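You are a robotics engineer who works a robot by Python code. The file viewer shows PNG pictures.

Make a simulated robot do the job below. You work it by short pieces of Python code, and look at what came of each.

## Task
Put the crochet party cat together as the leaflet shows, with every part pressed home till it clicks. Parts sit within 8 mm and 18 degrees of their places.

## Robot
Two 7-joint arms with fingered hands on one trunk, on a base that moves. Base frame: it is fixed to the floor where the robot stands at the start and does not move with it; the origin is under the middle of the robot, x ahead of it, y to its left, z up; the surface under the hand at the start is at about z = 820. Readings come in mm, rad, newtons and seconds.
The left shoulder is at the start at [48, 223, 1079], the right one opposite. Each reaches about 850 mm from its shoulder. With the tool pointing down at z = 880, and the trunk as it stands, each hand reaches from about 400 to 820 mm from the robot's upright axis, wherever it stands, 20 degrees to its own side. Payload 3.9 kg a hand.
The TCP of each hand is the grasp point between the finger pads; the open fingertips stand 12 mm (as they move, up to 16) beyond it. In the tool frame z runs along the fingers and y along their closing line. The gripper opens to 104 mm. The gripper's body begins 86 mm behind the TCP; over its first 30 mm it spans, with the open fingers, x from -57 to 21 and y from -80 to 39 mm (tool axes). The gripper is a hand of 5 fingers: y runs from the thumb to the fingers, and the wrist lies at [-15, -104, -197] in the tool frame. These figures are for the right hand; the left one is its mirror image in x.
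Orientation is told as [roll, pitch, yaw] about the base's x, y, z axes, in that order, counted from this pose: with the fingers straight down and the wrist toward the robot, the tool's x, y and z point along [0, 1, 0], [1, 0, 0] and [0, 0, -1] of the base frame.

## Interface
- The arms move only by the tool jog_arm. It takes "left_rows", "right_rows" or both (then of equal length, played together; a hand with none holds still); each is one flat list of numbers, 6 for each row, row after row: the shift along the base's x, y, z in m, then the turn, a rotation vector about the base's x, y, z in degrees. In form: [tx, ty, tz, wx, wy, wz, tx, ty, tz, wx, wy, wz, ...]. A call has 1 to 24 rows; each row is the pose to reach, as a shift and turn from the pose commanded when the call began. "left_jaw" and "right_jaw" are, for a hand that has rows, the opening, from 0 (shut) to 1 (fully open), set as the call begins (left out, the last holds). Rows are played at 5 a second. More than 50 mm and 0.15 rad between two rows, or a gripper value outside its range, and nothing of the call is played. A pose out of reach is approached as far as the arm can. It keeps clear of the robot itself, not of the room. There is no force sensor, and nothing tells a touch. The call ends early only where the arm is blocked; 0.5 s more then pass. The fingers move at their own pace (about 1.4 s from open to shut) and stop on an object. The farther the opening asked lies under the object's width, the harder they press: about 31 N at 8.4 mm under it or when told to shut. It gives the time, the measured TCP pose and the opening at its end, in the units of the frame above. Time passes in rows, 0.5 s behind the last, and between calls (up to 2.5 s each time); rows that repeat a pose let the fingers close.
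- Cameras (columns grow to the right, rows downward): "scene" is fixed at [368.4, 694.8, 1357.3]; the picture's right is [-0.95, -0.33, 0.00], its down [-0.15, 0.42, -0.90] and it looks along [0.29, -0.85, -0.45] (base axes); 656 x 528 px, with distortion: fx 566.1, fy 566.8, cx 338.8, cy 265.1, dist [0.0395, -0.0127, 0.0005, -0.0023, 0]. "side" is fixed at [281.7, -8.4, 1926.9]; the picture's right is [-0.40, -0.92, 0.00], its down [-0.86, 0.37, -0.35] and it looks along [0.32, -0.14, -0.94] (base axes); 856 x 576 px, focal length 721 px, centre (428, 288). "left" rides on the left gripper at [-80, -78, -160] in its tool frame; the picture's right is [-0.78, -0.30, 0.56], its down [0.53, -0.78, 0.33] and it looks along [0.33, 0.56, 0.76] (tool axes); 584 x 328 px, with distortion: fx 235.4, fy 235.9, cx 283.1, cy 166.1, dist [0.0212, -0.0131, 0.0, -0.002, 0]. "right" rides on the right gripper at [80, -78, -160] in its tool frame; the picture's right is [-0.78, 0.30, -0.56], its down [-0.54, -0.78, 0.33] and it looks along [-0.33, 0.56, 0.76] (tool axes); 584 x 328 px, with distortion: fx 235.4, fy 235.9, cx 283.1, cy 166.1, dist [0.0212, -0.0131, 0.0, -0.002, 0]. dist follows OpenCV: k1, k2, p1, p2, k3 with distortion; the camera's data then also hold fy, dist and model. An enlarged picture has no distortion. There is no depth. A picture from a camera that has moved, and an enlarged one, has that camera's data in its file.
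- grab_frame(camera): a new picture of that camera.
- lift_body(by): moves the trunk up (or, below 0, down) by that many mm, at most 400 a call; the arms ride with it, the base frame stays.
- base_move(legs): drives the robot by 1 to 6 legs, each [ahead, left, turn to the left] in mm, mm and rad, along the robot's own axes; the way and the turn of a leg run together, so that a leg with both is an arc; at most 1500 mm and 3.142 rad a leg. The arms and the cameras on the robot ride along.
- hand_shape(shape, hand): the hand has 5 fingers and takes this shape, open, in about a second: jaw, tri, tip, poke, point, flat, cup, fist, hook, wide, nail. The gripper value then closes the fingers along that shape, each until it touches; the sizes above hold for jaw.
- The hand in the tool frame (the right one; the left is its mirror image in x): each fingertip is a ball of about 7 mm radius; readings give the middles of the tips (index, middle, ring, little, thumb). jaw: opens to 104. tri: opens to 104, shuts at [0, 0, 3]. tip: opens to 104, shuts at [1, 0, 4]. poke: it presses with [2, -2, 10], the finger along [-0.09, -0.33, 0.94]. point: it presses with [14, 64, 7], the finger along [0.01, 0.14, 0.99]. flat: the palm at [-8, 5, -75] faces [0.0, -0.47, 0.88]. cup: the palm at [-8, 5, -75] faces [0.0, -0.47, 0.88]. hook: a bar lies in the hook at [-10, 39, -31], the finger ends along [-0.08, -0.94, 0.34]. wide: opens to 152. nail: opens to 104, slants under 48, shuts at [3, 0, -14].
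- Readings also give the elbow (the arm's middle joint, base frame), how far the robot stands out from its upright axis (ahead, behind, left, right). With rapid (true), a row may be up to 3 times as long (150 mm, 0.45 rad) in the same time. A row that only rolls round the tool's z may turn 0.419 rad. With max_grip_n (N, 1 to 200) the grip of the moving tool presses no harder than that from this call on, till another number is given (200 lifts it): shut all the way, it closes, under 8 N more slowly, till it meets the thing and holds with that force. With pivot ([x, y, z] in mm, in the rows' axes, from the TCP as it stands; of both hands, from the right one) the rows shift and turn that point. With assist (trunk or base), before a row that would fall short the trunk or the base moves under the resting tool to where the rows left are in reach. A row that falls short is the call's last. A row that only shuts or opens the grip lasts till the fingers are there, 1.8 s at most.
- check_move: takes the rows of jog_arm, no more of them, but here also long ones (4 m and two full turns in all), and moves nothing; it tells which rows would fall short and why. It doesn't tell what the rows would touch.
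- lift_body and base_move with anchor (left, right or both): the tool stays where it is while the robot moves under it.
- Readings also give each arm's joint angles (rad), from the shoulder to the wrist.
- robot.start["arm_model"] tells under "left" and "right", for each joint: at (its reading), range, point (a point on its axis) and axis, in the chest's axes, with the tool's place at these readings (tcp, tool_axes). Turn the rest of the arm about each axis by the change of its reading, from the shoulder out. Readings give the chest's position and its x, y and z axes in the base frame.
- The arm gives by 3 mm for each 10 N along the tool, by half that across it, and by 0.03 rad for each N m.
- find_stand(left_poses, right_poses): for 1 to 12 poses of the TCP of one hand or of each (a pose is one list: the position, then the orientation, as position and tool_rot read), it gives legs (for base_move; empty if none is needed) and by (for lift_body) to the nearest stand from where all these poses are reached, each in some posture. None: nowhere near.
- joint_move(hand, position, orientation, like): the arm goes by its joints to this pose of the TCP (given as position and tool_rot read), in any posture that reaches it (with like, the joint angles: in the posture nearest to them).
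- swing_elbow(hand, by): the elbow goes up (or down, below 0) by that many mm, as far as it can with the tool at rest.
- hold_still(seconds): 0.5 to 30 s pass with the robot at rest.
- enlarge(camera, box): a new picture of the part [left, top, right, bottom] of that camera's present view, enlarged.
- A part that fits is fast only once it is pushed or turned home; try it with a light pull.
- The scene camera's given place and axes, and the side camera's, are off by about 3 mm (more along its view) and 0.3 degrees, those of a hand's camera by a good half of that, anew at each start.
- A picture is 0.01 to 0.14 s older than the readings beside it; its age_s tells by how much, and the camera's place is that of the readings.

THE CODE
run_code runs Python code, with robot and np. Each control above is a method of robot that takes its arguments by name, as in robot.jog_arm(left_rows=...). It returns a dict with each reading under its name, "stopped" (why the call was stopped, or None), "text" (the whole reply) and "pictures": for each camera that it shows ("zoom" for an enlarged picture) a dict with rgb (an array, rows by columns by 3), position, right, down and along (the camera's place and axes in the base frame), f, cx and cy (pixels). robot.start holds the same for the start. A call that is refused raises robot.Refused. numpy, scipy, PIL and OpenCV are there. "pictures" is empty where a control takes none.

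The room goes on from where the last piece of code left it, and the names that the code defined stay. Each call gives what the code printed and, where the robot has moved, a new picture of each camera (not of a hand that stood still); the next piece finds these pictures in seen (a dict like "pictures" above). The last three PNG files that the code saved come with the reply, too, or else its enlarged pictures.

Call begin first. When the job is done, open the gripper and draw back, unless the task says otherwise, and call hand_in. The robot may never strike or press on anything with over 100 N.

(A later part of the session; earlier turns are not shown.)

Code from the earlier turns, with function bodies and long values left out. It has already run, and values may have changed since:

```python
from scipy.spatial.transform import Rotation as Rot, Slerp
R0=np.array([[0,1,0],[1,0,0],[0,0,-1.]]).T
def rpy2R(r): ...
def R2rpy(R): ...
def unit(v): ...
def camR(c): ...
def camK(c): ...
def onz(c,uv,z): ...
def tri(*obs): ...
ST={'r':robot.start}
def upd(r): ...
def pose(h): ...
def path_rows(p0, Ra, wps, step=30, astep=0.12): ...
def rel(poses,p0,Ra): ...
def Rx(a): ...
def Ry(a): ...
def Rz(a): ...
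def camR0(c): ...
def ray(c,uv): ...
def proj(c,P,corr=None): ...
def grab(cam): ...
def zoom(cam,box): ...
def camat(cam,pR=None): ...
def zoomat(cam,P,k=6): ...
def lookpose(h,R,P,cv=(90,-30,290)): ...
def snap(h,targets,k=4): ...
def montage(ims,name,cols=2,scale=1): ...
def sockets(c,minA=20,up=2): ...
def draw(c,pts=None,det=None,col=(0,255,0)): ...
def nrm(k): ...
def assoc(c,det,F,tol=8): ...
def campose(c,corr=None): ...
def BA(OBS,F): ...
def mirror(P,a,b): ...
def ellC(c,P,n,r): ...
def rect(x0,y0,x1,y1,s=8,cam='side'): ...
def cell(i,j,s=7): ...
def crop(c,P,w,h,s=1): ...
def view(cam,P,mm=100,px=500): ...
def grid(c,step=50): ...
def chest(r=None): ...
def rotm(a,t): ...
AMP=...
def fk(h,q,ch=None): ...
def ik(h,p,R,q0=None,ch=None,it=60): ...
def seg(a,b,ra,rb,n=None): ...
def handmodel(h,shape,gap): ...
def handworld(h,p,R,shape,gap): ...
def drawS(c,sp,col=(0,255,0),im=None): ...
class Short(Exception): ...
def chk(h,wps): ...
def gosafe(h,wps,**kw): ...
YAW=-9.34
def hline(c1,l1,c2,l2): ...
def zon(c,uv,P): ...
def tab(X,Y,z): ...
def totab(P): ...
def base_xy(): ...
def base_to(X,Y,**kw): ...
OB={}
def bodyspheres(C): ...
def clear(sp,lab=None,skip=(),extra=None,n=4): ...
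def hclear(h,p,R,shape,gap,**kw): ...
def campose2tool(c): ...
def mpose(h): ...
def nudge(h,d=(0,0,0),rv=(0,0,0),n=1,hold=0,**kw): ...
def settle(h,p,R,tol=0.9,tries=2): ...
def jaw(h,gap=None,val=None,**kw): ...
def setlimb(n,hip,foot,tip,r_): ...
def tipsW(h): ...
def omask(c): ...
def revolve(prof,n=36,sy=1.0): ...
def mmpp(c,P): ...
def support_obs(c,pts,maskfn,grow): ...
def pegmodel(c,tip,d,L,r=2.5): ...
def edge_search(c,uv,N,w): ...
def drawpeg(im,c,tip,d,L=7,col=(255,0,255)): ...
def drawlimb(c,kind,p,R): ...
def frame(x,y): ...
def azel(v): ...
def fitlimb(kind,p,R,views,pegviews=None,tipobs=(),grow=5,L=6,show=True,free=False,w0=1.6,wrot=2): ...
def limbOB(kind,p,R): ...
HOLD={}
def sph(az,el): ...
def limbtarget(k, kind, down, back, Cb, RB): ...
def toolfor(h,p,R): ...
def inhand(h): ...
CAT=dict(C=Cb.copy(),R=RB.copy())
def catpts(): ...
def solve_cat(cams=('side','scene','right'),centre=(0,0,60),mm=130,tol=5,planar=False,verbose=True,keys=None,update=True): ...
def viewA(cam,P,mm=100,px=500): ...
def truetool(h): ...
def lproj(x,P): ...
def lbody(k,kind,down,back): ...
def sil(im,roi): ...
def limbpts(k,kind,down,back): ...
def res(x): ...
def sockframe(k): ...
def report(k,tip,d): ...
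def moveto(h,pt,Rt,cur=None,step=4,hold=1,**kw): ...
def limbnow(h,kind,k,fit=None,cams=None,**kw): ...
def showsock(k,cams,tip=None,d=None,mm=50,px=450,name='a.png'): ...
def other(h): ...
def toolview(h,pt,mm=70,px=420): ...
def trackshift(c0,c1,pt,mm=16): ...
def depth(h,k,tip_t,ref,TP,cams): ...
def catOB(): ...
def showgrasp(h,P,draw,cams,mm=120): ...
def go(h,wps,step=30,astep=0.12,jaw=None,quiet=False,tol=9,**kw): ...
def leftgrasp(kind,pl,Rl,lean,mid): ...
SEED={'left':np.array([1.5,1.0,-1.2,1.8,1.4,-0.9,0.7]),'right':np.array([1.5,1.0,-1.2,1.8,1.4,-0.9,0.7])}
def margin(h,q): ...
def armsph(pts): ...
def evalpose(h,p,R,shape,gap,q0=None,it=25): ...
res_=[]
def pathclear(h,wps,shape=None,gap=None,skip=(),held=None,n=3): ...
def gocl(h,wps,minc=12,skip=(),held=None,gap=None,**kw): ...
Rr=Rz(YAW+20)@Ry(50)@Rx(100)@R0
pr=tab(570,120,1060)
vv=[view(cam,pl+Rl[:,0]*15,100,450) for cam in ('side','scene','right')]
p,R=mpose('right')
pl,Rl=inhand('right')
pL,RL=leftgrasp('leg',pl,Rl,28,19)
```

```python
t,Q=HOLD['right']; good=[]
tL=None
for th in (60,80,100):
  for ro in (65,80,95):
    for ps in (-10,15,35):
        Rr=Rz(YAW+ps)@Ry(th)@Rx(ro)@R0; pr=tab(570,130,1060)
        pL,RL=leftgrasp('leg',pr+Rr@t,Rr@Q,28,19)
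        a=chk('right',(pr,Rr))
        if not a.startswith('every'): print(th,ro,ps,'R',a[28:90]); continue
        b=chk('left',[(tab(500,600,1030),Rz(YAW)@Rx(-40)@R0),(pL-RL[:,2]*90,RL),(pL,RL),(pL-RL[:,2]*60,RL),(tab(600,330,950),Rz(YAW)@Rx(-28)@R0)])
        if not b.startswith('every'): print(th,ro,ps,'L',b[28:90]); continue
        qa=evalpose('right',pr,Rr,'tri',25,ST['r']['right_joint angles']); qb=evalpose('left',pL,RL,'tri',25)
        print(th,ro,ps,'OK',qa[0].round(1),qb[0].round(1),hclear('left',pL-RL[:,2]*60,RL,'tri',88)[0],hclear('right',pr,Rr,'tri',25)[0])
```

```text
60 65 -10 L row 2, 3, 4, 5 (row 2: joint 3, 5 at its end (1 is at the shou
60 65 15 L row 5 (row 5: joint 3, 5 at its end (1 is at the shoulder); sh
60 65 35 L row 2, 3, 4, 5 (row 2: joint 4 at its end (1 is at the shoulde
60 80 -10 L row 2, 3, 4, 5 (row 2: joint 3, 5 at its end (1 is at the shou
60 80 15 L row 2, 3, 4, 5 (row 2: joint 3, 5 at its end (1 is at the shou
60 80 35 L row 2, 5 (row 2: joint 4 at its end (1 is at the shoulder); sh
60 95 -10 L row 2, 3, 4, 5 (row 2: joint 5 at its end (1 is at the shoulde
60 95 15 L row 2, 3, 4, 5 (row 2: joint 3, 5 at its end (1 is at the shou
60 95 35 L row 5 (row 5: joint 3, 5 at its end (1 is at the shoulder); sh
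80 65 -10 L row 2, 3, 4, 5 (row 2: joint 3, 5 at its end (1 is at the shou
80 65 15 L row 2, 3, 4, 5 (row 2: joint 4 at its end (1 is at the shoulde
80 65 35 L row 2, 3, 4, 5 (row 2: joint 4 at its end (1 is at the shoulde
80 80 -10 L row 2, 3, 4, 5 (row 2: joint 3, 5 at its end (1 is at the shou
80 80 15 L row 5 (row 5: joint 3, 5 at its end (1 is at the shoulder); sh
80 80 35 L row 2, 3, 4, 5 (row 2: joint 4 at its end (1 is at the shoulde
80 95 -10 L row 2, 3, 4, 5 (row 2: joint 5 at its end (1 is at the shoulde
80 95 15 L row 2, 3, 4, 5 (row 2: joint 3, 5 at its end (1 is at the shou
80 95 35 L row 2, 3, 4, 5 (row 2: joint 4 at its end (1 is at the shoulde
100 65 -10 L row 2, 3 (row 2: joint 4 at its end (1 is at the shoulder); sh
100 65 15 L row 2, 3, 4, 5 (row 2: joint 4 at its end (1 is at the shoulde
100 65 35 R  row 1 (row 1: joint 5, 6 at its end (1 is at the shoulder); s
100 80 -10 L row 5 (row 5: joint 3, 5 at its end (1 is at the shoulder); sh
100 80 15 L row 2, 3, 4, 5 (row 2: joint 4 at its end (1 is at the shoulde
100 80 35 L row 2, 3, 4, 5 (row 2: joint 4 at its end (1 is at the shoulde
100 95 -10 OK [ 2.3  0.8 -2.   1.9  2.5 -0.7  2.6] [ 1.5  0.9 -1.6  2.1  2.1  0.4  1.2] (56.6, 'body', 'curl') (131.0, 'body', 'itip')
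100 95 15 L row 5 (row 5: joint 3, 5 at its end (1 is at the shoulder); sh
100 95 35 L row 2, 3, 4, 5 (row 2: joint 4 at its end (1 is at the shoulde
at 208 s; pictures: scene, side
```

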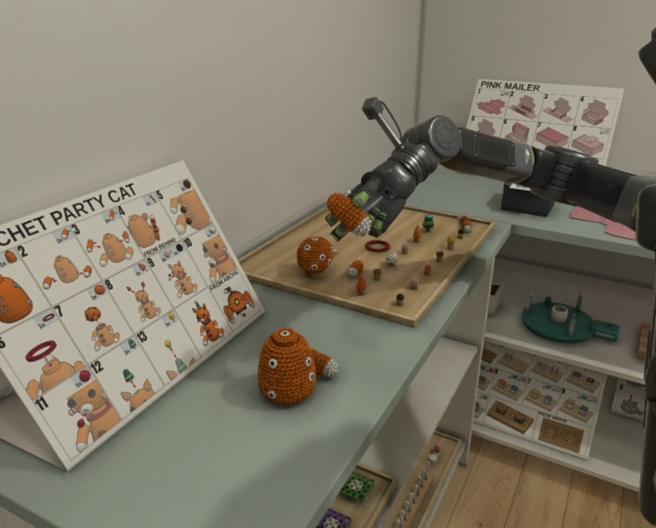

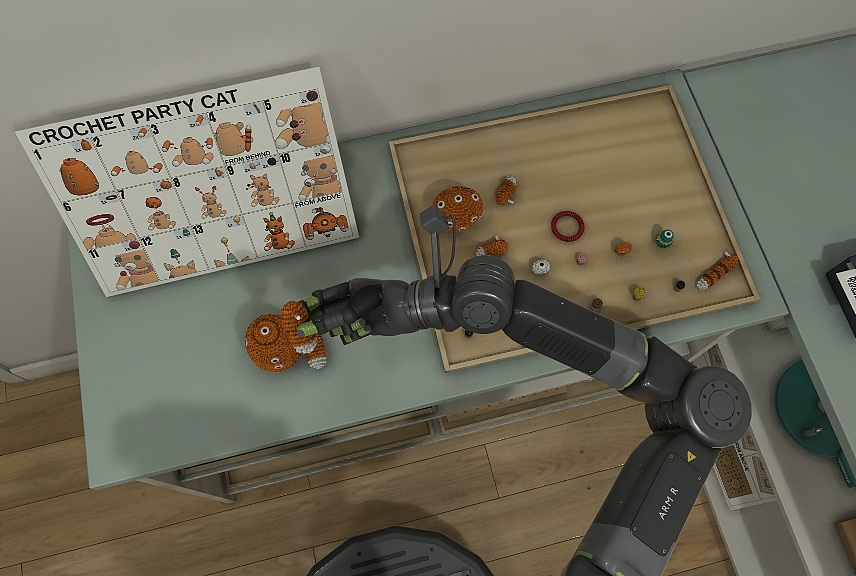

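```python
pl,Rl=inhand('right'); pL,RL=leftgrasp('leg',pl,Rl,28,19)
print(ST['r']['left_joint angles'],totab(pose('left')[0]))
for yw,pt_,ro in [(0,-70,0),(20,-80,0),(0,-90,0),(-20,-90,0),(20,-100,0)]:
    W1=(tab(620,620,1080),Rz(YAW+yw)@Ry(pt_)@Rx(ro)@R0)
    wps=[(tab(520,700,1020),Rz(YAW+10)@Ry(-20)@R0),W1,(pL-RL[:,2]*110+[0,0,20],RL),(pL,RL)]
    back=[(pL-RL[:,2]*110+[0,0,20],RL),W1,(tab(600,480,1000),Rz(YAW)@Ry(-15)@R0),(tab(630,330,930),Rz(YAW)@Rx(-28)@R0)]
    print(yw,pt_,chk('left',wps)[:120],'|',chk('left',wps+back)[:120],pathclear('left',wps[:-1]))
```

```text
[1.665, 2.023, -1.468, 1.724, 1.389, -1.016, 0.358] [392.75 825.38 900.5 ]
0 -70 every row is in reach | left hand would fall short: row 7, 8 (row 7: joint 2, 5 at its end (1 is at the shoulder); short by 36.0 mm and 0.209 ra [(70.2, 'table', 'arm', 38), (96.1, 'other', 'ttip', 38), (133.8, 'body', 'curl', 38)]
20 -80 left hand would fall short: row 4 (row 4: joint 1, 2 at its end (1 is at the shoulder); short by 7.0 mm and 0.0 rad; ano | left hand would fall short: row 4, 7, 8 (row 4: joint 1, 2 at its end (1 is at the shoulder); short by 7.0 mm and 0.0 ra [(70.3, 'table', 'arm', 39), (96.1, 'other', 'ttip', 39), (133.8, 'body', 'curl', 39)]
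0 -90 every row is in reach | left hand would fall short: row 7, 8 (row 7: joint 2, 5 at its end (1 is at the shoulder); short by 31.0 mm and 0.244 ra [(70.0, 'table', 'arm', 41), (96.1, 'other', 'ttip', 41), (133.8, 'body', 'curl', 41)]
-20 -90 left hand would fall short: row 2, 3, 4 (row 2: joint 1, 5 at its end (1 is at the shoulder); short by 31.0 mm and 0.279 | left hand would fall short: row 2, 3, 4, 5, 6, 7, 8 (row 2: joint 1, 5 at its end (1 is at the shoulder); short by 31.0  [(84.9, 'table', 'wrist', 41), (96.1, 'other', 'ttip', 41), (133.8, 'body', 'curl', 41)]
20 -100 every row is in reach | every row is in reach [(70.5, 'table', 'arm', 42), (96.1, 'other', 'ttip', 42), (133.8, 'body', 'curl', 42)]
at 208 s; pictures: scene, side
```

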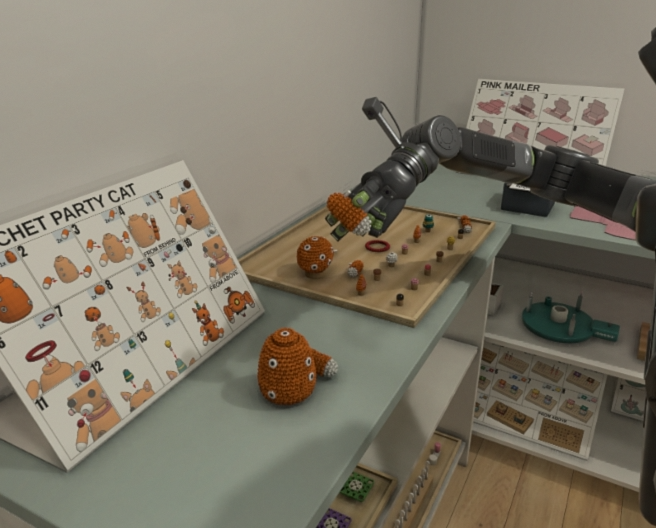

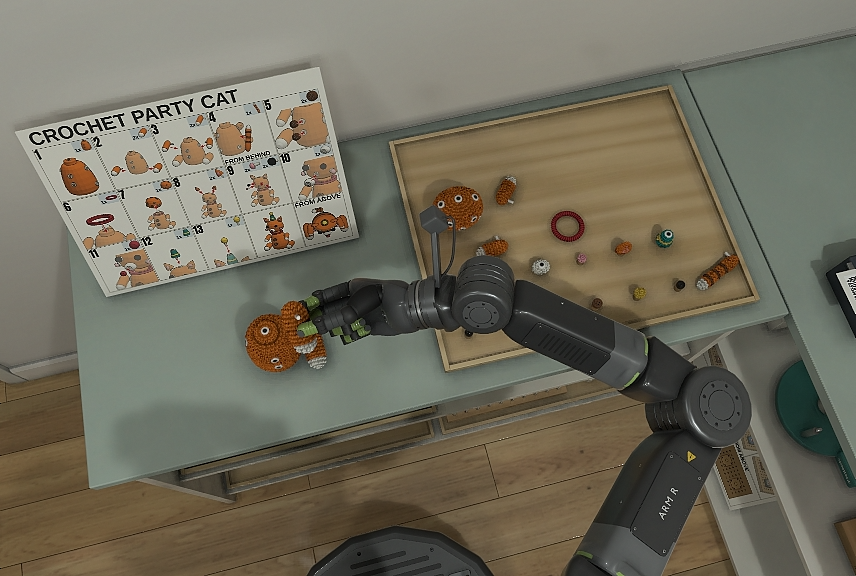

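```python
def jclear(h,q1,held=None,skip=()):
    q0=np.array(ST['r'][h+'_joint angles']); o='left' if h=='right' else 'right'; best={}
    ex_={'other':np.vstack([other(h),armsph(fk(o,ST['r'][o+'_joint angles'])[2])[-12:]])}
    for t in np.linspace(0,1,25):
        p,R,pts,_=fk(h,q0+(q1-q0)*t); sp,lab=handworld(h,p,R,ST['r'][h+'_shape'],ST['r'][h+'_finger_gap']); a=armsph(pts)
        for d,k,l in clear(np.vstack([sp,a]),lab+['arm']*len(a),skip=skip,extra=ex_,n=5):
            if k not in best or d<best[k][0]: best[k]=(d,k,l,round(t,2))
    return sorted(best.values())[:3]
def jgo(h,p,R,seed,minc=40,**kw):
    q,e,ea,pts=ik(h,np.array(p,float),R,seed); c=jclear(h,q,**kw); print('like',q,e,ea,'elbow',totab(pts[3]),c)
    if e+ea>1 or c[0][0]<minc: raise Short('jgo')
    r=upd(robot.joint_move(hand=h,position=[float(x) for x in p],orientation=[float(x) for x in R2rpy(R)],like=[float(x) for x in q]))
    print(h,pose(h)[0],np.array(r[h+'_joint angles']),totab(np.array(r[h+'_elbow']))); return r
gocl('left',(tab(540,560,1090),Rz(YAW)@Ry(-20)@Rx(-30)@R0),jaw=88/104)
jgo('left',pL-RL[:,2]*130+[0,0,25],RL,[1.5,0.9,-1.6,1.8,1.1,0.8,0.8])
print(chk('left',[(pL-RL[:,2]*60,RL),(pL,RL),(pL-RL[:,2]*130+[0,0,25],RL)]))
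```

```text
clear [(231.9, 'table', 'ttip', 12), (314.2, 'leaflet', 'mtip', 17), (367.2, 'wall', 'mtip', 17)]
left at [ 622.9  463.4 1091.7] err [ 0.82  1.54 -1.7 ] [-0.06  0.18  0.25] gap 88.2 q [ 1.86  1.71 -1.25  1.85  2.01 -0.95  0.22]
like [ 1.13  1.08 -1.3   2.05  1.26  0.73  1.04] 0.0013510583827978113 0.00012156836816120232 elbow [284.4  650.   983.72] [(83.7, 'table', 'arm', np.float64(1.0)), (111.6, 'other', 'ttip', np.float64(1.0)), (138.0, 'body', 'ttip', np.float64(0.83))]
Traceback (most recent call last):
  File "code56", line 16, in <module>
    jgo('left',pL-RL[:,2]*130+[0,0,25],RL,[1.5,0.9,-1.6,1.8,1.1,0.8,0.8])
    ~~~^^^^^^^^^^^^^^^^^^^^^^^^^^^^^^^^^^^^^^^^^^^^^^^^^^^^^^^^^^^^^^^^^^
  File "code56", line 13, in jgo
    r=upd(robot.joint_move(hand=h,position=[float(x) for x in p],orientation=[float(x) for x in R2rpy(R)],like=[float(x) for x in q]))
          ~~~~~~~~~~~~~~~~^^^^^^^^^^^^^^^^^^^^^^^^^^^^^^^^^^^^^^^^^^^^^^^^^^^^^^^^^^^^^^^^^^^^^^^^^^^^^^^^^^^^^^^^^^^^^^^^^^^^^^^^^^^
Refused: it found no way there; nothing moved
at 212 s; pictures: scene, left, side
```

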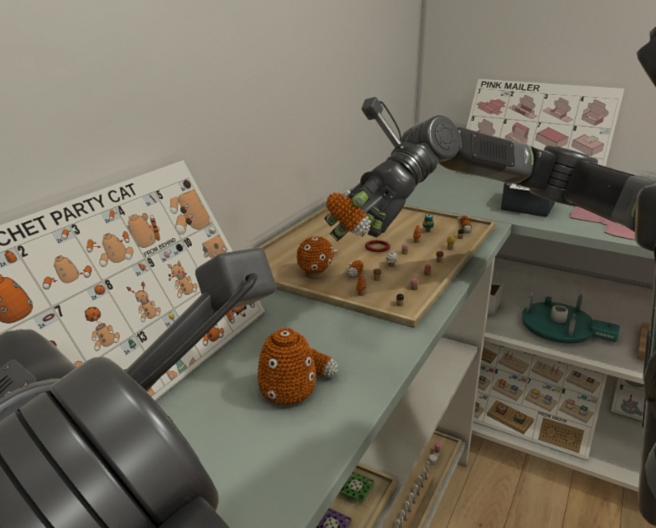

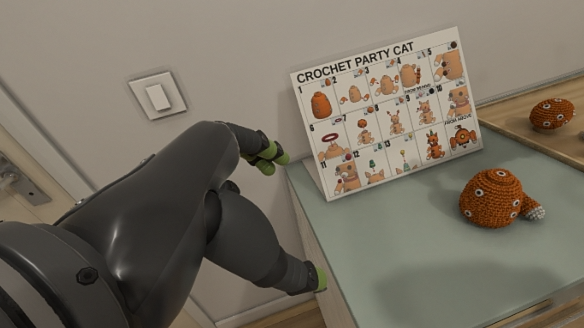

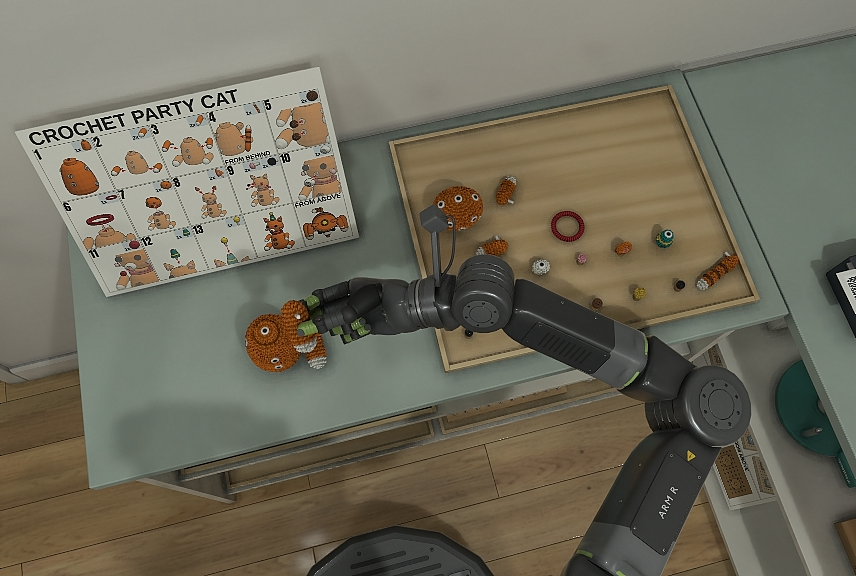

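```python
OB['scenecam']=np.array([[368.4,694.8,1357.3,70]])
pp_=pL-RL[:,2]*130+[0,0,25]
q1=ik('left',pp_,RL,[1.5,0.9,-1.6,1.8,1.1,0.8,0.8])[0]; q0=np.array(ST['r']['left_joint angles'])
W=[fk('left',q0+(q1-q0)*t)[:2] for t in np.linspace(0,1,11)]
print(np.array([totab(w[0]) for w in W]))
print(chk('left',W[1:]))
print(chk('left',W[1:]+[(pL-RL[:,2]*60,RL),(pL,RL)]+W[::-1]))
```

```text
[[ 537.49  558.98 1092.34]
 [ 574.27  536.58 1087.2 ]
 [ 605.02  509.21 1081.89]
 [ 628.65  477.23 1076.8 ]
 [ 644.18  441.58 1072.34]
 [ 650.84  403.68 1068.94]
 [ 648.25  365.44 1067.06]
 [ 636.5   329.02 1067.03]
 [ 616.24  296.72 1069.02]
 [ 588.63  270.71 1072.91]
 [ 555.31  252.81 1078.16]]
every row is in reach
every row is in reach
at 212 s; pictures: scene, side
```

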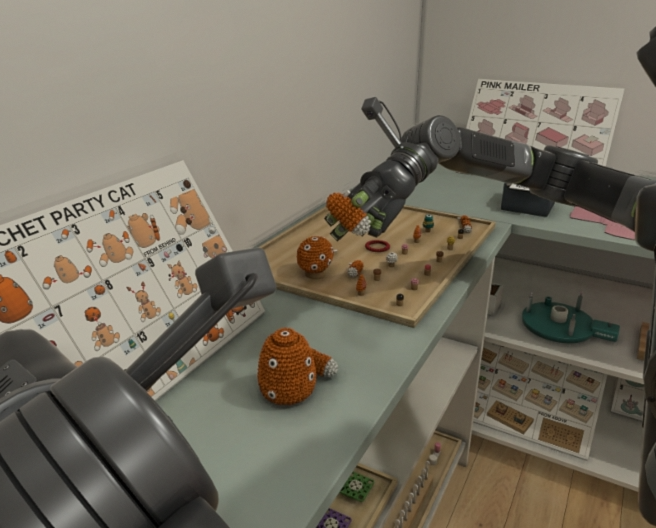

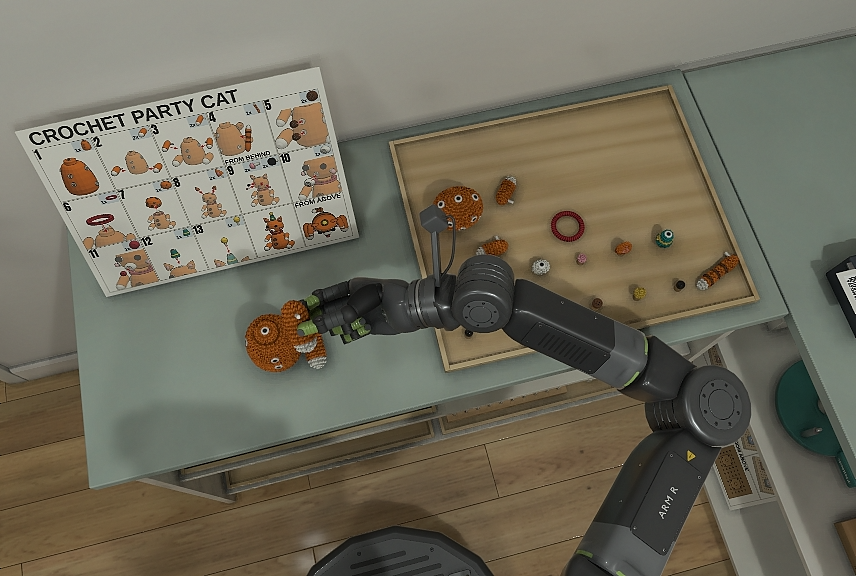

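```python
def jpath(h,p,R,seed,n=10):
    q1,e,ea,pts=ik(h,np.array(p,float),R,seed); q0=np.array(ST['r'][h+'_joint angles'])
    assert e+ea<1,(e,ea)
    return [fk(h,q0+(q1-q0)*t)[:2] for t in np.linspace(0,1,n+1)[1:-1]]+[(np.array(p,float),R)]
def armclear(h):
    a=armsph(fk(h,ST['r'][h+'_joint angles'])[2]); return clear(a,n=1)[0]
for part in (W[1:4],W[4:7],W[7:]):
    gocl('left',part,step=25,astep=0.1); c=armclear('left'); print(c,totab(np.array(ST['r']['left_elbow'])))
    if c[0]<30: raise Short('arm')
gocl('left',[(pL-RL[:,2]*80,RL),(pL-RL[:,2]*35,RL)],step=15); print(armclear('left'))
pl,Rl=inhand('right')
vv=[view(cam,pl+Rl[:,0]*15,100,450) for cam in ('side','scene','left','right')]
pl,Rl=fitlimb('leg',pl,Rl,vv,wrot=40)
```

```text
clear [(97.4, 'scenecam', 'arm', 0), (220.3, 'table', 'ttip', 8), (223.1, 'leaflet', 'mtip', 8)]
left at [ 697.4  369.9 1074.6] err [ 0.37 -1.02  2.2 ] [ 0.04 -0.37 -0.03] gap 88.2 q [ 1.71  1.53 -1.34  1.92  1.79 -0.45  0.47]
(152.6, 'scenecam', '') [ 172.75  692.82 1079.3 ]
clear [(158.2, 'scenecam', 'arm', 0), (182.1, 'body', 'ttip', 6), (195.6, 'table', 'arm', 6)]
left at [ 699.5  257.4 1067. ] err [-0.53 -2.02  0.06] [-0.01  0.   -0.48] gap 88.2 q [ 1.59  1.35 -1.5   1.98  1.61  0.12  0.69]
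(173.1, 'scenecam', '') [ 229.32  684.69 1069.3 ]
clear [(83.7, 'table', 'arm', 8), (112.0, 'other', 'ttip', 8), (138.9, 'body', 'ttip', 5)]
left at [ 588.   158.9 1079.2] err [ 0.98  0.44 -1.04] [ 0.2   0.33 -0.03] gap 88.2 q [ 1.32  1.09 -1.55  2.05  1.33  0.85  1.  ]
(85.6, 'table', '') [ 293.94  649.82 1019.5 ]
clear [(37.3, 'other', 'mtip', 5), (71.0, 'table', 'arm', 2), (104.5, 'body', 'curl', 4)]
left at [ 580.5   67.5 1077.3] err [ 0.55  0.19 -0.43] [-0.25  0.15  0.07] gap 88.2 q [ 1.29  0.84 -1.51  2.03  1.54  0.78  0.68]
(84.6, 'table', '')
limb [ 593.77   31.44 1100.3 ] axis [-171.5  -40.5] peg [-160.3   49. ] tip [ 579.25   26.24 1118.02]
at 221 s; pictures: scene, left, side, fit.png
```

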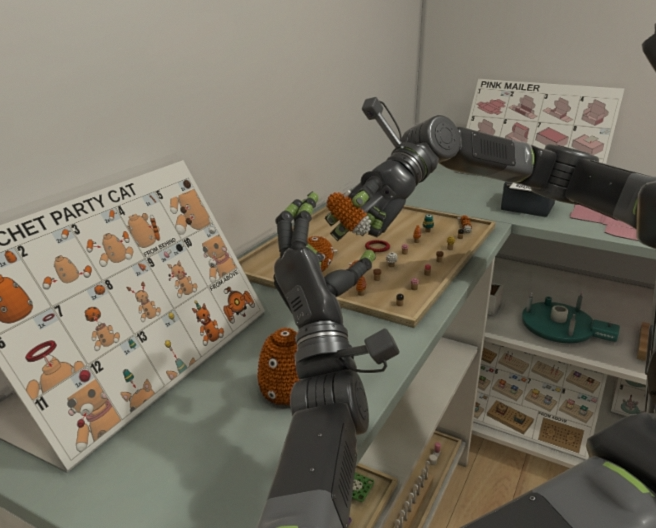

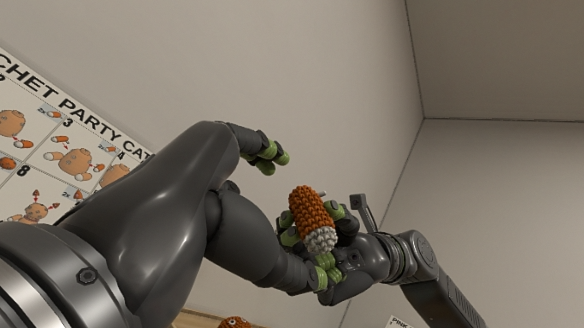

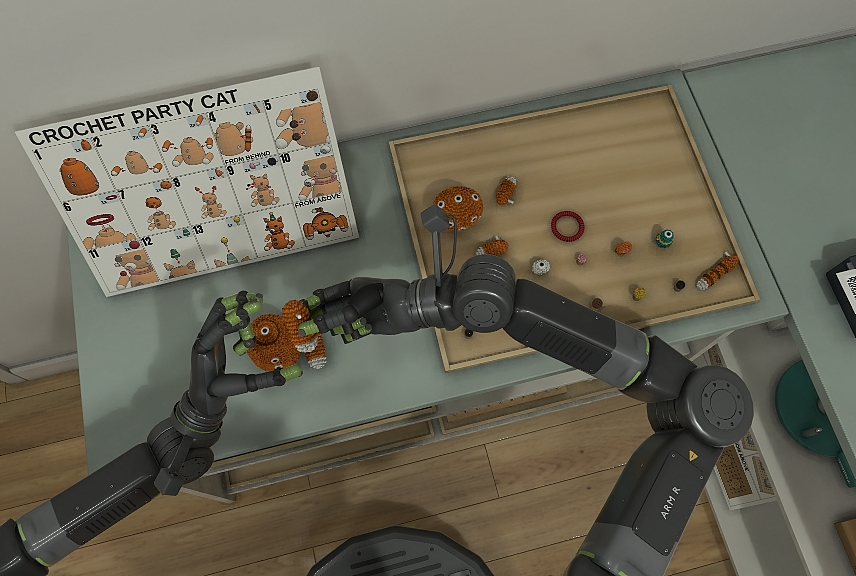

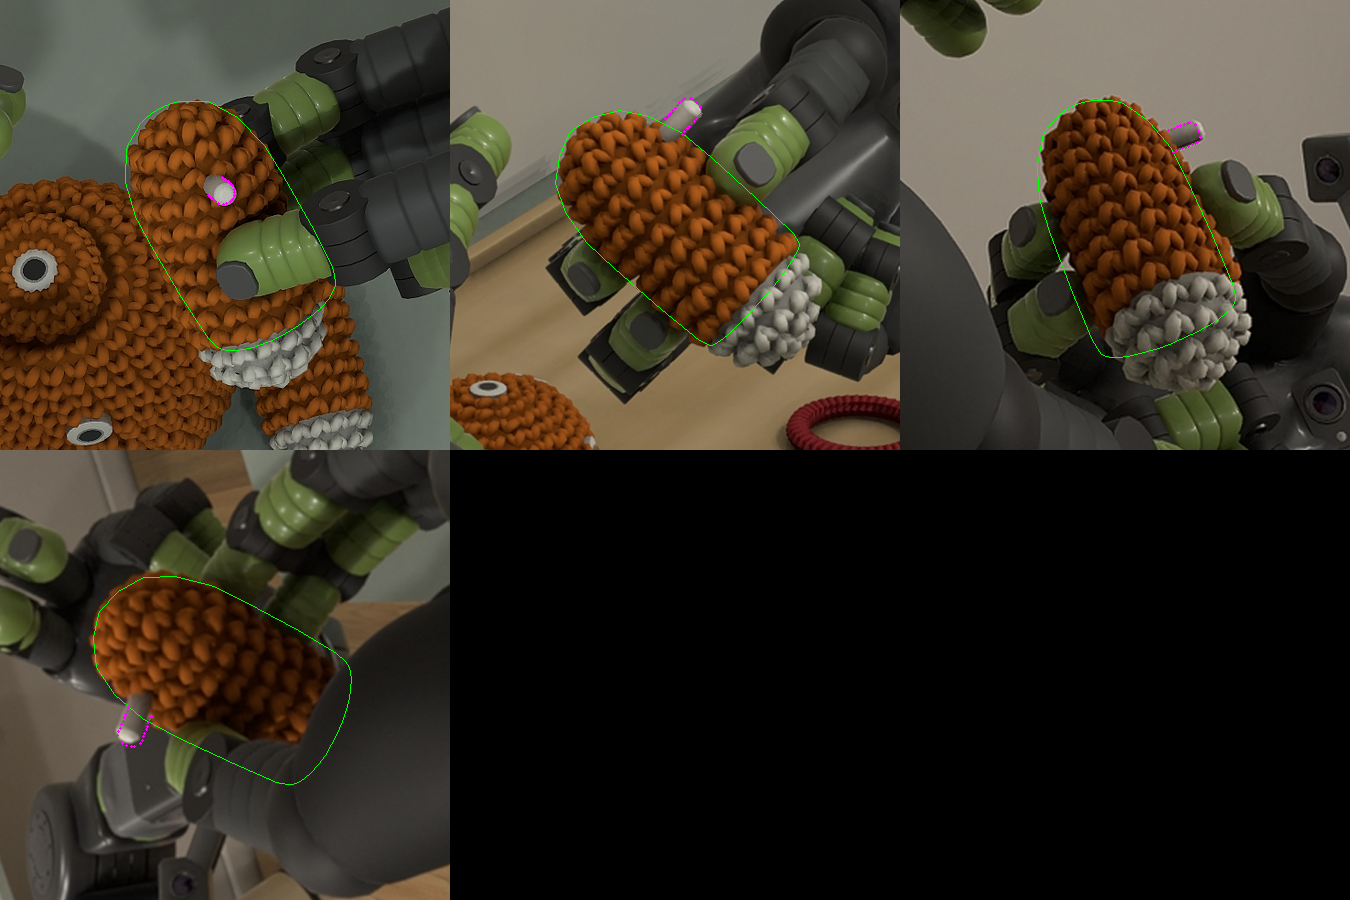

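```python
pL,RL=leftgrasp('leg',pl,Rl,28,19)
print(hclear('left',pL,RL,'tri',88,extra={'other':other('left')}))
moveto('left',pL-RL[:,2]*6,RL,cur=mpose('left'),step=6,hold=2)
moveto('left',pL,RL,cur=mpose('left'),step=3,hold=2)
p,R=mpose('left'); print(R.T@(pL-p))
jaw('left',val=0.45,max_grip_n=7)
nudge('left',n=1,hold=1); print(ST['r']['left_fingertips'],ST['r']['right_fingertips'])
vv=[view(cam,pl+Rl[:,0]*18,110,450) for cam in ('side','scene','left')]
montage([drawlimb(c,'leg',pl,Rl) for c in vv],'a.png',3)
```

```text
[(23.7, 'other', 'ttip'), (90.9, 'table', 'wrist'), (94.1, 'body', 'palm'), (251.1, 'leaflet', 'palm')]
[-0.85  0.63 -1.78]
left gap 64.6 [[-8.3, 37.1, 4.3], [8.1, 38.0, 4.2], [24.9, -6.6, -63.6], [38.0, -5.7, -69.9], [0.1, -39.8, 2.5]]
[[-8.3, 37.1, 4.3], [8.1, 38.0, 4.2], [25.3, -5.1, -65.0], [37.0, -6.3, -70.9], [0.1, -39.8, 2.5]] [[9.3, 17.8, 3.9], [-9.4, 17.3, 4.3], [-24.8, -4.7, -64.4], [-36.6, -6.3, -70.3], [-0.3, -19.8, 2.7]]
at 227 s; pictures: scene, left, side, a.png
```

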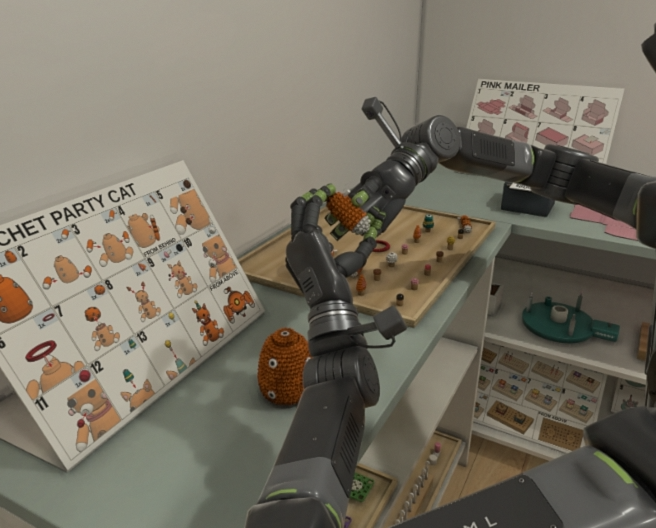

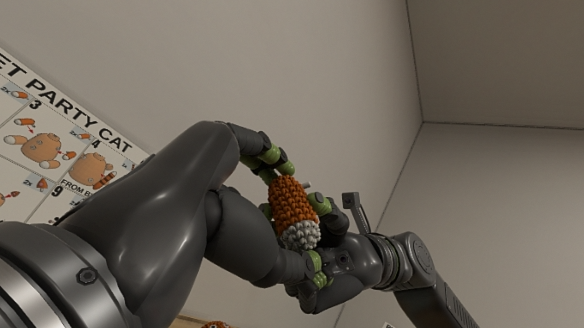

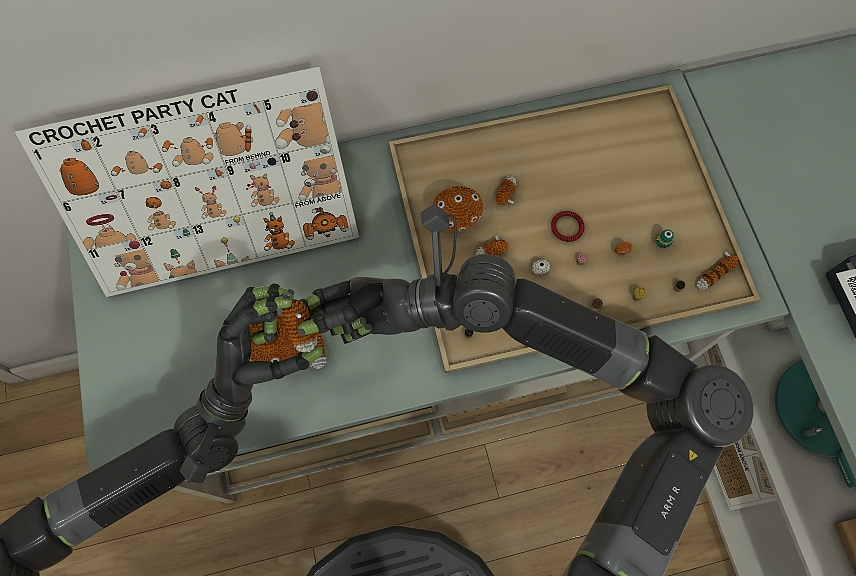

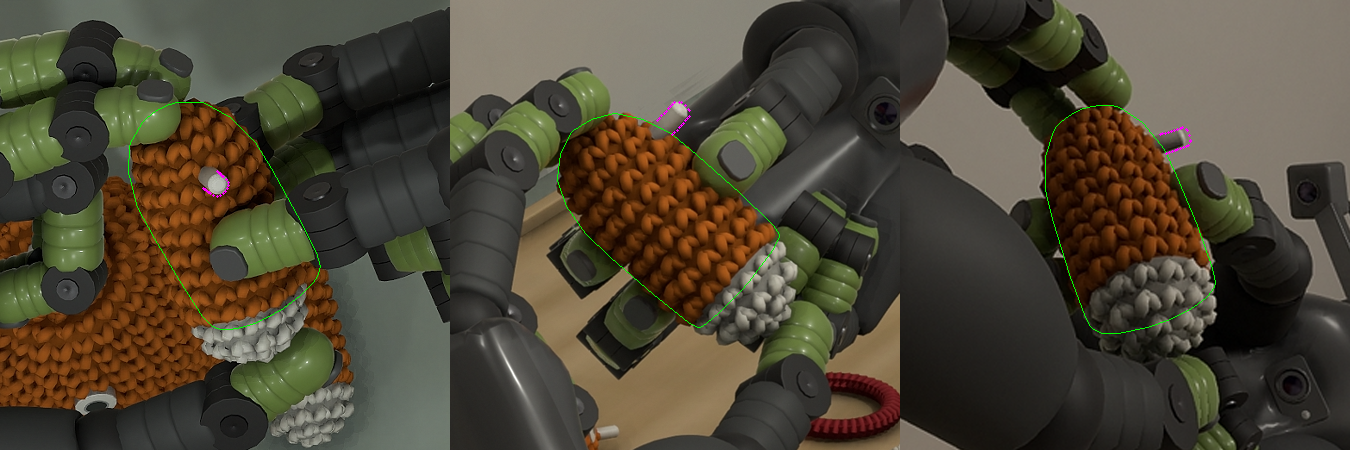

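```python
p,R=mpose('left'); HOLD['left']=(R.T@(pl-p),R.T@Rl); print(HOLD['left'])
jaw('left',val=0.43,max_grip_n=14)
jaw('right',gap=50)
p,R=pose('right'); nudge('right',-R[:,2]*60,n=4,hold=1)
jaw('left',val=0.40,max_grip_n=24)
gocl('right',[(tab(560,20,1060),Rz(YAW+10)@Ry(20)@Rx(70)@R0),(tab(560,-40,1000),Rz(YAW)@Rx(40)@R0)])
pt,Rt=toolfor('left',*limbtarget('legY','leg',8.7,45,CAT['C'],CAT['R']))
gocl('left',(pL-RL[:,2]*130+[0,0,25],RL),step=20)
W=jpath('left',tab(600,380,1020),Rt,[1.5,1.0,-1.4,1.8,1.0,-1.0,1.2]); print(np.array([totab(w[0]) for w in W])); print(chk('left',W+[(pt+[0,0,25],Rt)]),pathclear('left',W+[(pt+[0,0,25],Rt)]))
```

```text
(array([ 0.08, 17.91,  2.78]), array([[ 0.  , -0.88, -0.47],
       [-1.  , -0.  ,  0.  ],
       [-0.  ,  0.47, -0.88]]))
left gap 62.3 [[-9.1, 36.7, 3.9], [8.1, 38.0, 4.2], [24.7, -4.8, -63.7], [37.0, -6.3, -70.9], [0.2, -39.5, 3.3]]
right gap 49.9 [[9.4, 32.6, 4.2], [-9.2, 32.0, 3.4], [-24.9, -7.5, -55.6], [-37.2, -7.5, -61.6], [-0.4, -33.4, 3.7]]
left gap 56.2 [[-9.1, 36.7, 3.9], [8.1, 38.0, 4.2], [24.7, -4.8, -63.7], [37.0, -6.3, -70.9], [0.9, -37.1, 2.7]]
clear [(59.3, 'other', 'ttip', 0), (138.3, 'earA', 'mtip', 11), (145.6, 'eyeA', 'curl', 11)]
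right at [ 544.6 -129.2  999.4] err [ 1.48 -1.15  0.6 ] [-0.03  0.12  0.23] gap 49.7 q [ 1.46  1.29 -1.07  2.17  1.49 -0.94  1.16]
clear [(79.9, 'table', 'arm', 6), (99.8, 'body', 'palm', 0), (167.3, 'other', 'ttip', 0)]
left at [ 593.9  160.5 1076.2] err [-2.58 -2.63  0.85] [ 0.1  -0.07 -0.51] gap 55.5 q [ 1.32  1.09 -1.56  2.03  1.33  0.86  1.02]
[[ 571.66  247.33 1071.63]
 [ 584.33  243.52 1064.83]
 [ 595.47  244.76 1057.02]
 [ 604.77  251.07 1048.8 ]
 [ 611.86  262.36 1040.76]
 [ 616.33  278.37 1033.44]
 [ 617.77  298.72 1027.34]
 [ 615.77  322.88 1022.86]
 [ 609.96  350.22 1020.34]
 [ 600.    380.   1020.  ]]
every row is in reach [(30.9, 'table', 'ttip', 28), (58.2, 'body', 'itip', 28), (139.6, 'leaflet', 'mtip', 28)]
at 237 s; pictures: scene, right, left, side
```

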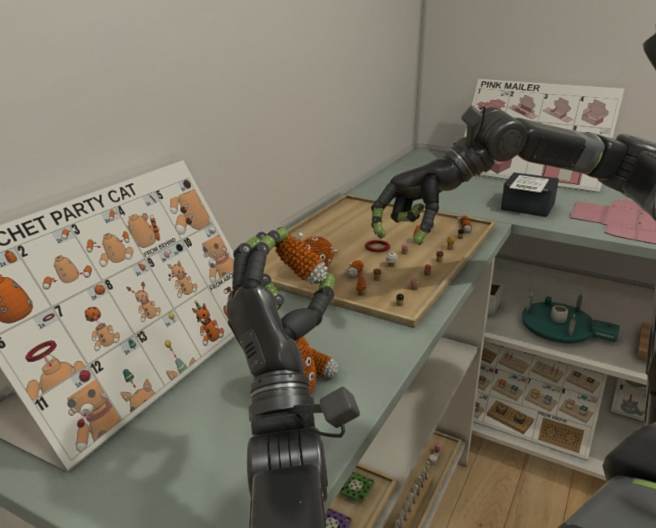

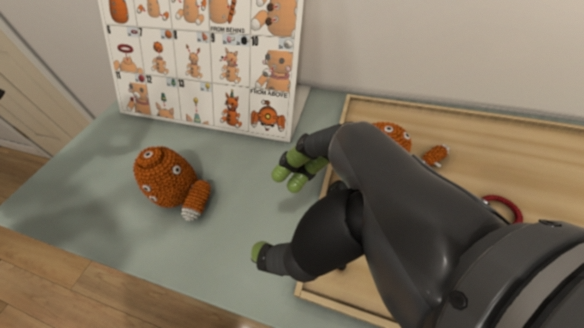

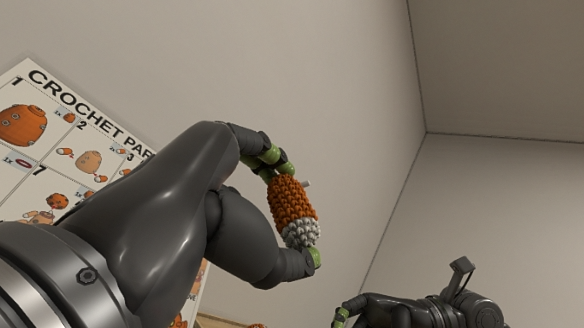

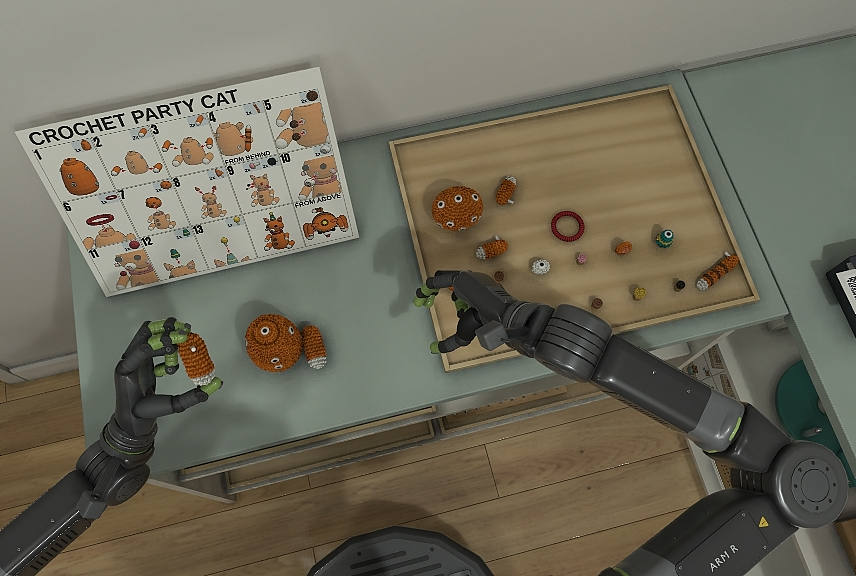

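```python
gocl('left',W,step=25,astep=0.1)
gocl('left',(pt+[0,0,25],Rt),step=20)
print(ST['r']['left_fingertips'])
gocl('right',(tab(590,90,900),Rz(YAW+25)@Ry(-15)@Rx(50)@R0),jaw=1.0)
solve_cat(('side','scene','left','right'))
p,R=truetool('left'); t,Q=HOLD['left']; pl,Rl=p+R@t,R@Q
vv=[viewA(cam,pl+Rl[:,0]*15,100,450) for cam in ('side','scene','left','right')]
montage([drawlimb(c,'leg',pl,Rl) for c in vv],'a.png',2)
```

```text
clear [(89.5, 'table', 'arm', 0), (117.2, 'body', 'ttip', 9), (163.7, 'scenecam', 'arm', 19)]
left at [ 650.3  275.4 1019.9] err [3.42 2.19 0.1 ] [-0.04 -0.05  0.29] gap 54.7 q [ 1.71  1.29 -1.28  2.07  1.41 -0.95  1.02]
clear [(30.9, 'table', 'ttip', 8), (58.1, 'body', 'itip', 8), (140.0, 'leaflet', 'mtip', 8)]
left at [651.4 204.6 867.1] err [-2.4  -2.67  0.17] [ 0.3  -0.03 -0.11] gap 54.2 q [ 1.42  1.12 -1.46  2.11  0.77 -0.74  1.46]
[[-9.2, 35.5, 3.7], [8.1, 38.0, 4.2], [24.7, -4.8, -63.7], [37.0, -6.3, -70.9], [-1.4, -36.7, 3.2]]
clear [(44.0, 'body', 'mtip', 8), (61.4, 'table', 'ttip', 8), (86.8, 'eyeA', 'wrist', 8)]
right at [598.3  -8.8 898.6] err [-1.52  1.85  1.4 ] [-0.16  0.09  0.27] gap 103.0 q [ 1.14  0.92 -1.13  1.86  1.83 -0.5   0.28]
cat [652.31  88.32 821.01] yaw 172.4 tilt [-0.09  0.04] moved [ 0.09  0.12 -0.03] sd [0.12 0.16 0.1 ] obs {'side': ['neck', 'btnU', 'btnL', 'armN'], 'scene': ['neck'], 'left': ['neck', 'btnU', 'btnL', 'armY', 'legY'], 'right': ['neck', 'btnU', 'btnL', 'armN']} rms 0.03
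at 247 s; pictures: scene, right, left, side, a.png
```

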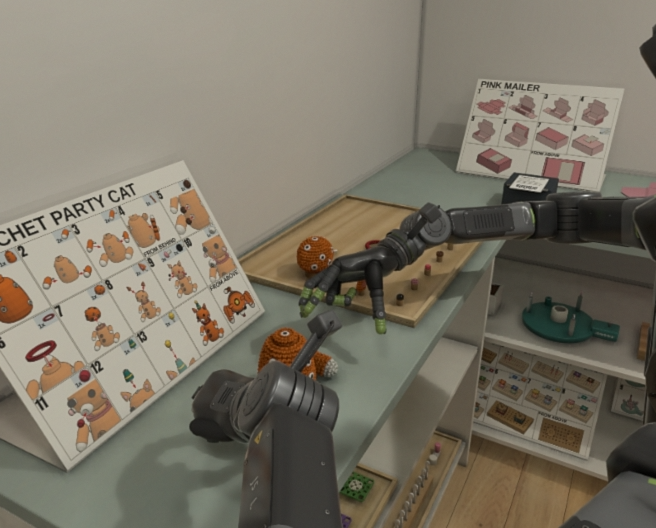

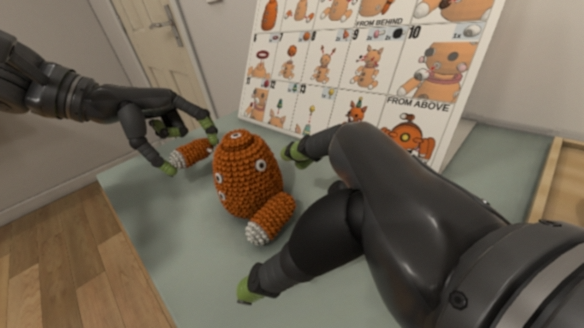

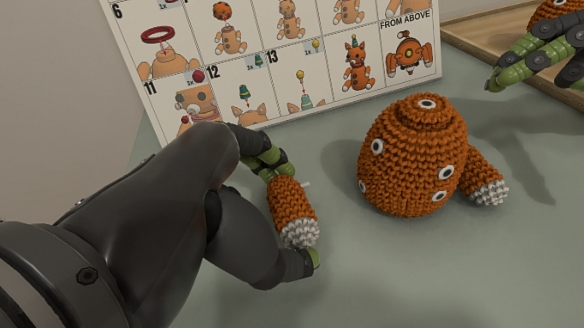

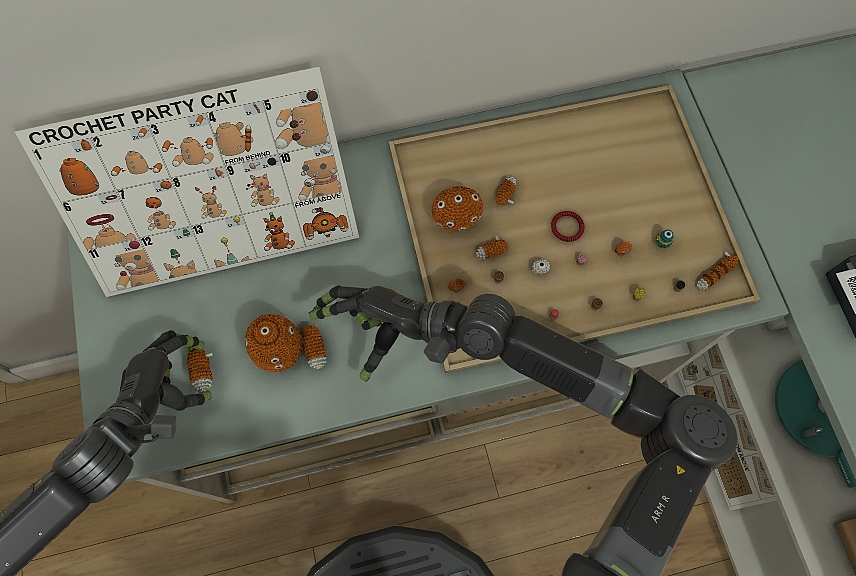

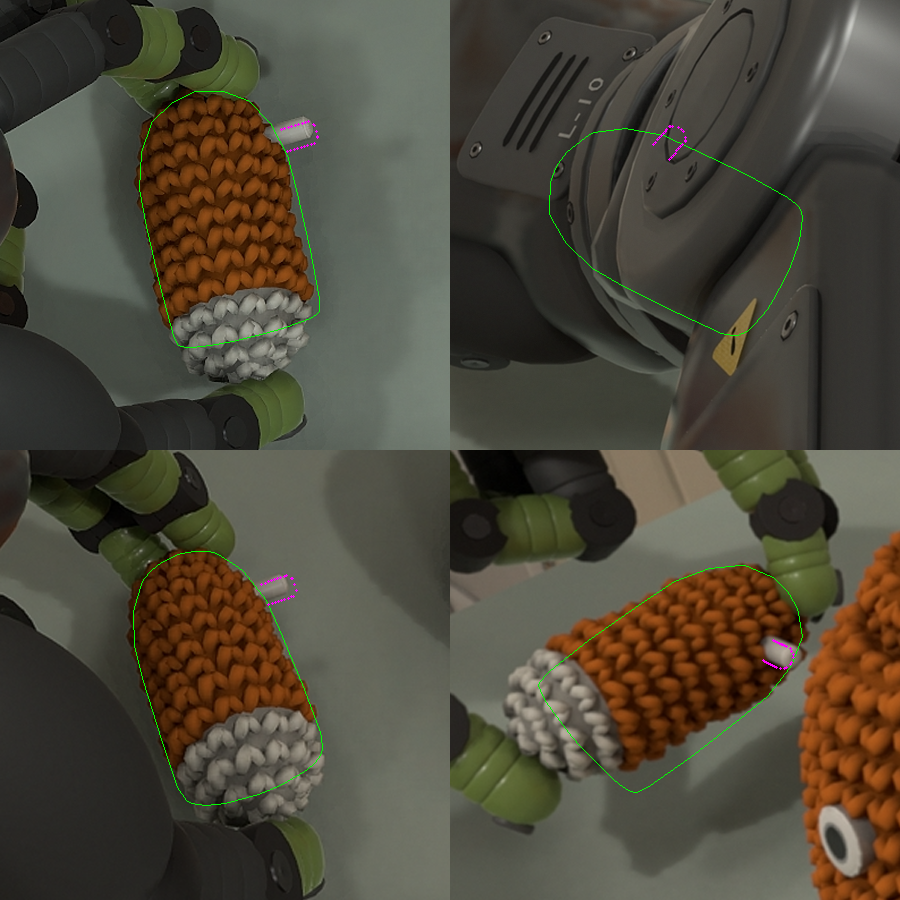

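```python
jaw('left',val=0.45,max_grip_n=12)
solve_cat(('side','scene','left','right'),verbose=False)
p,R=truetool('left')
vv=[viewA(cam,pl+Rl[:,0]*15,100,450) for cam in ('side','left','right')]
Rl=Rot.from_rotvec(Rl[:,1]*np.radians(7)*np.sign(np.cross(Rl[:,1],Rl[:,0])[2])).as_matrix()@Rl
pl,Rl=fitlimb('leg',pl,Rl,vv,wrot=5)
HOLD['left']=(R.T@(pl-p),R.T@Rl); print(HOLD['left'],HOLD['left'][0]+HOLD['left'][1][:,0]*51)
pt,Rt=toolfor('left',*limbtarget('legY','leg',8.7,-8,CAT['C'],CAT['R'])); print(hclear('left',pt,Rt,'tri',58))
```

```text
left gap 57.9 [[-9.2, 35.5, 3.7], [7.6, 37.6, 3.0], [24.7, -4.8, -63.7], [37.0, -6.3, -70.9], [0.6, -38.0, 3.1]]
limb [670.71 202.2  867.44] axis [174.7   1.9] peg [-95.3  -1.8] tip [668.53 178.82 866.7 ]
(array([ 1.7 , 18.71,  2.91]), array([[-0.12, -0.85, -0.51],
       [-0.98,  0.03,  0.19],
       [-0.14,  0.52, -0.84]])) [ -4.42 -31.39  -4.42]
[(-2.4, 'table', 'ttip'), (3.0, 'body', 'itip'), (133.3, 'leaflet', 'mtip'), (298.4, 'rim', 'itip')]
at 248 s; pictures: scene, left, side, fit.png
```

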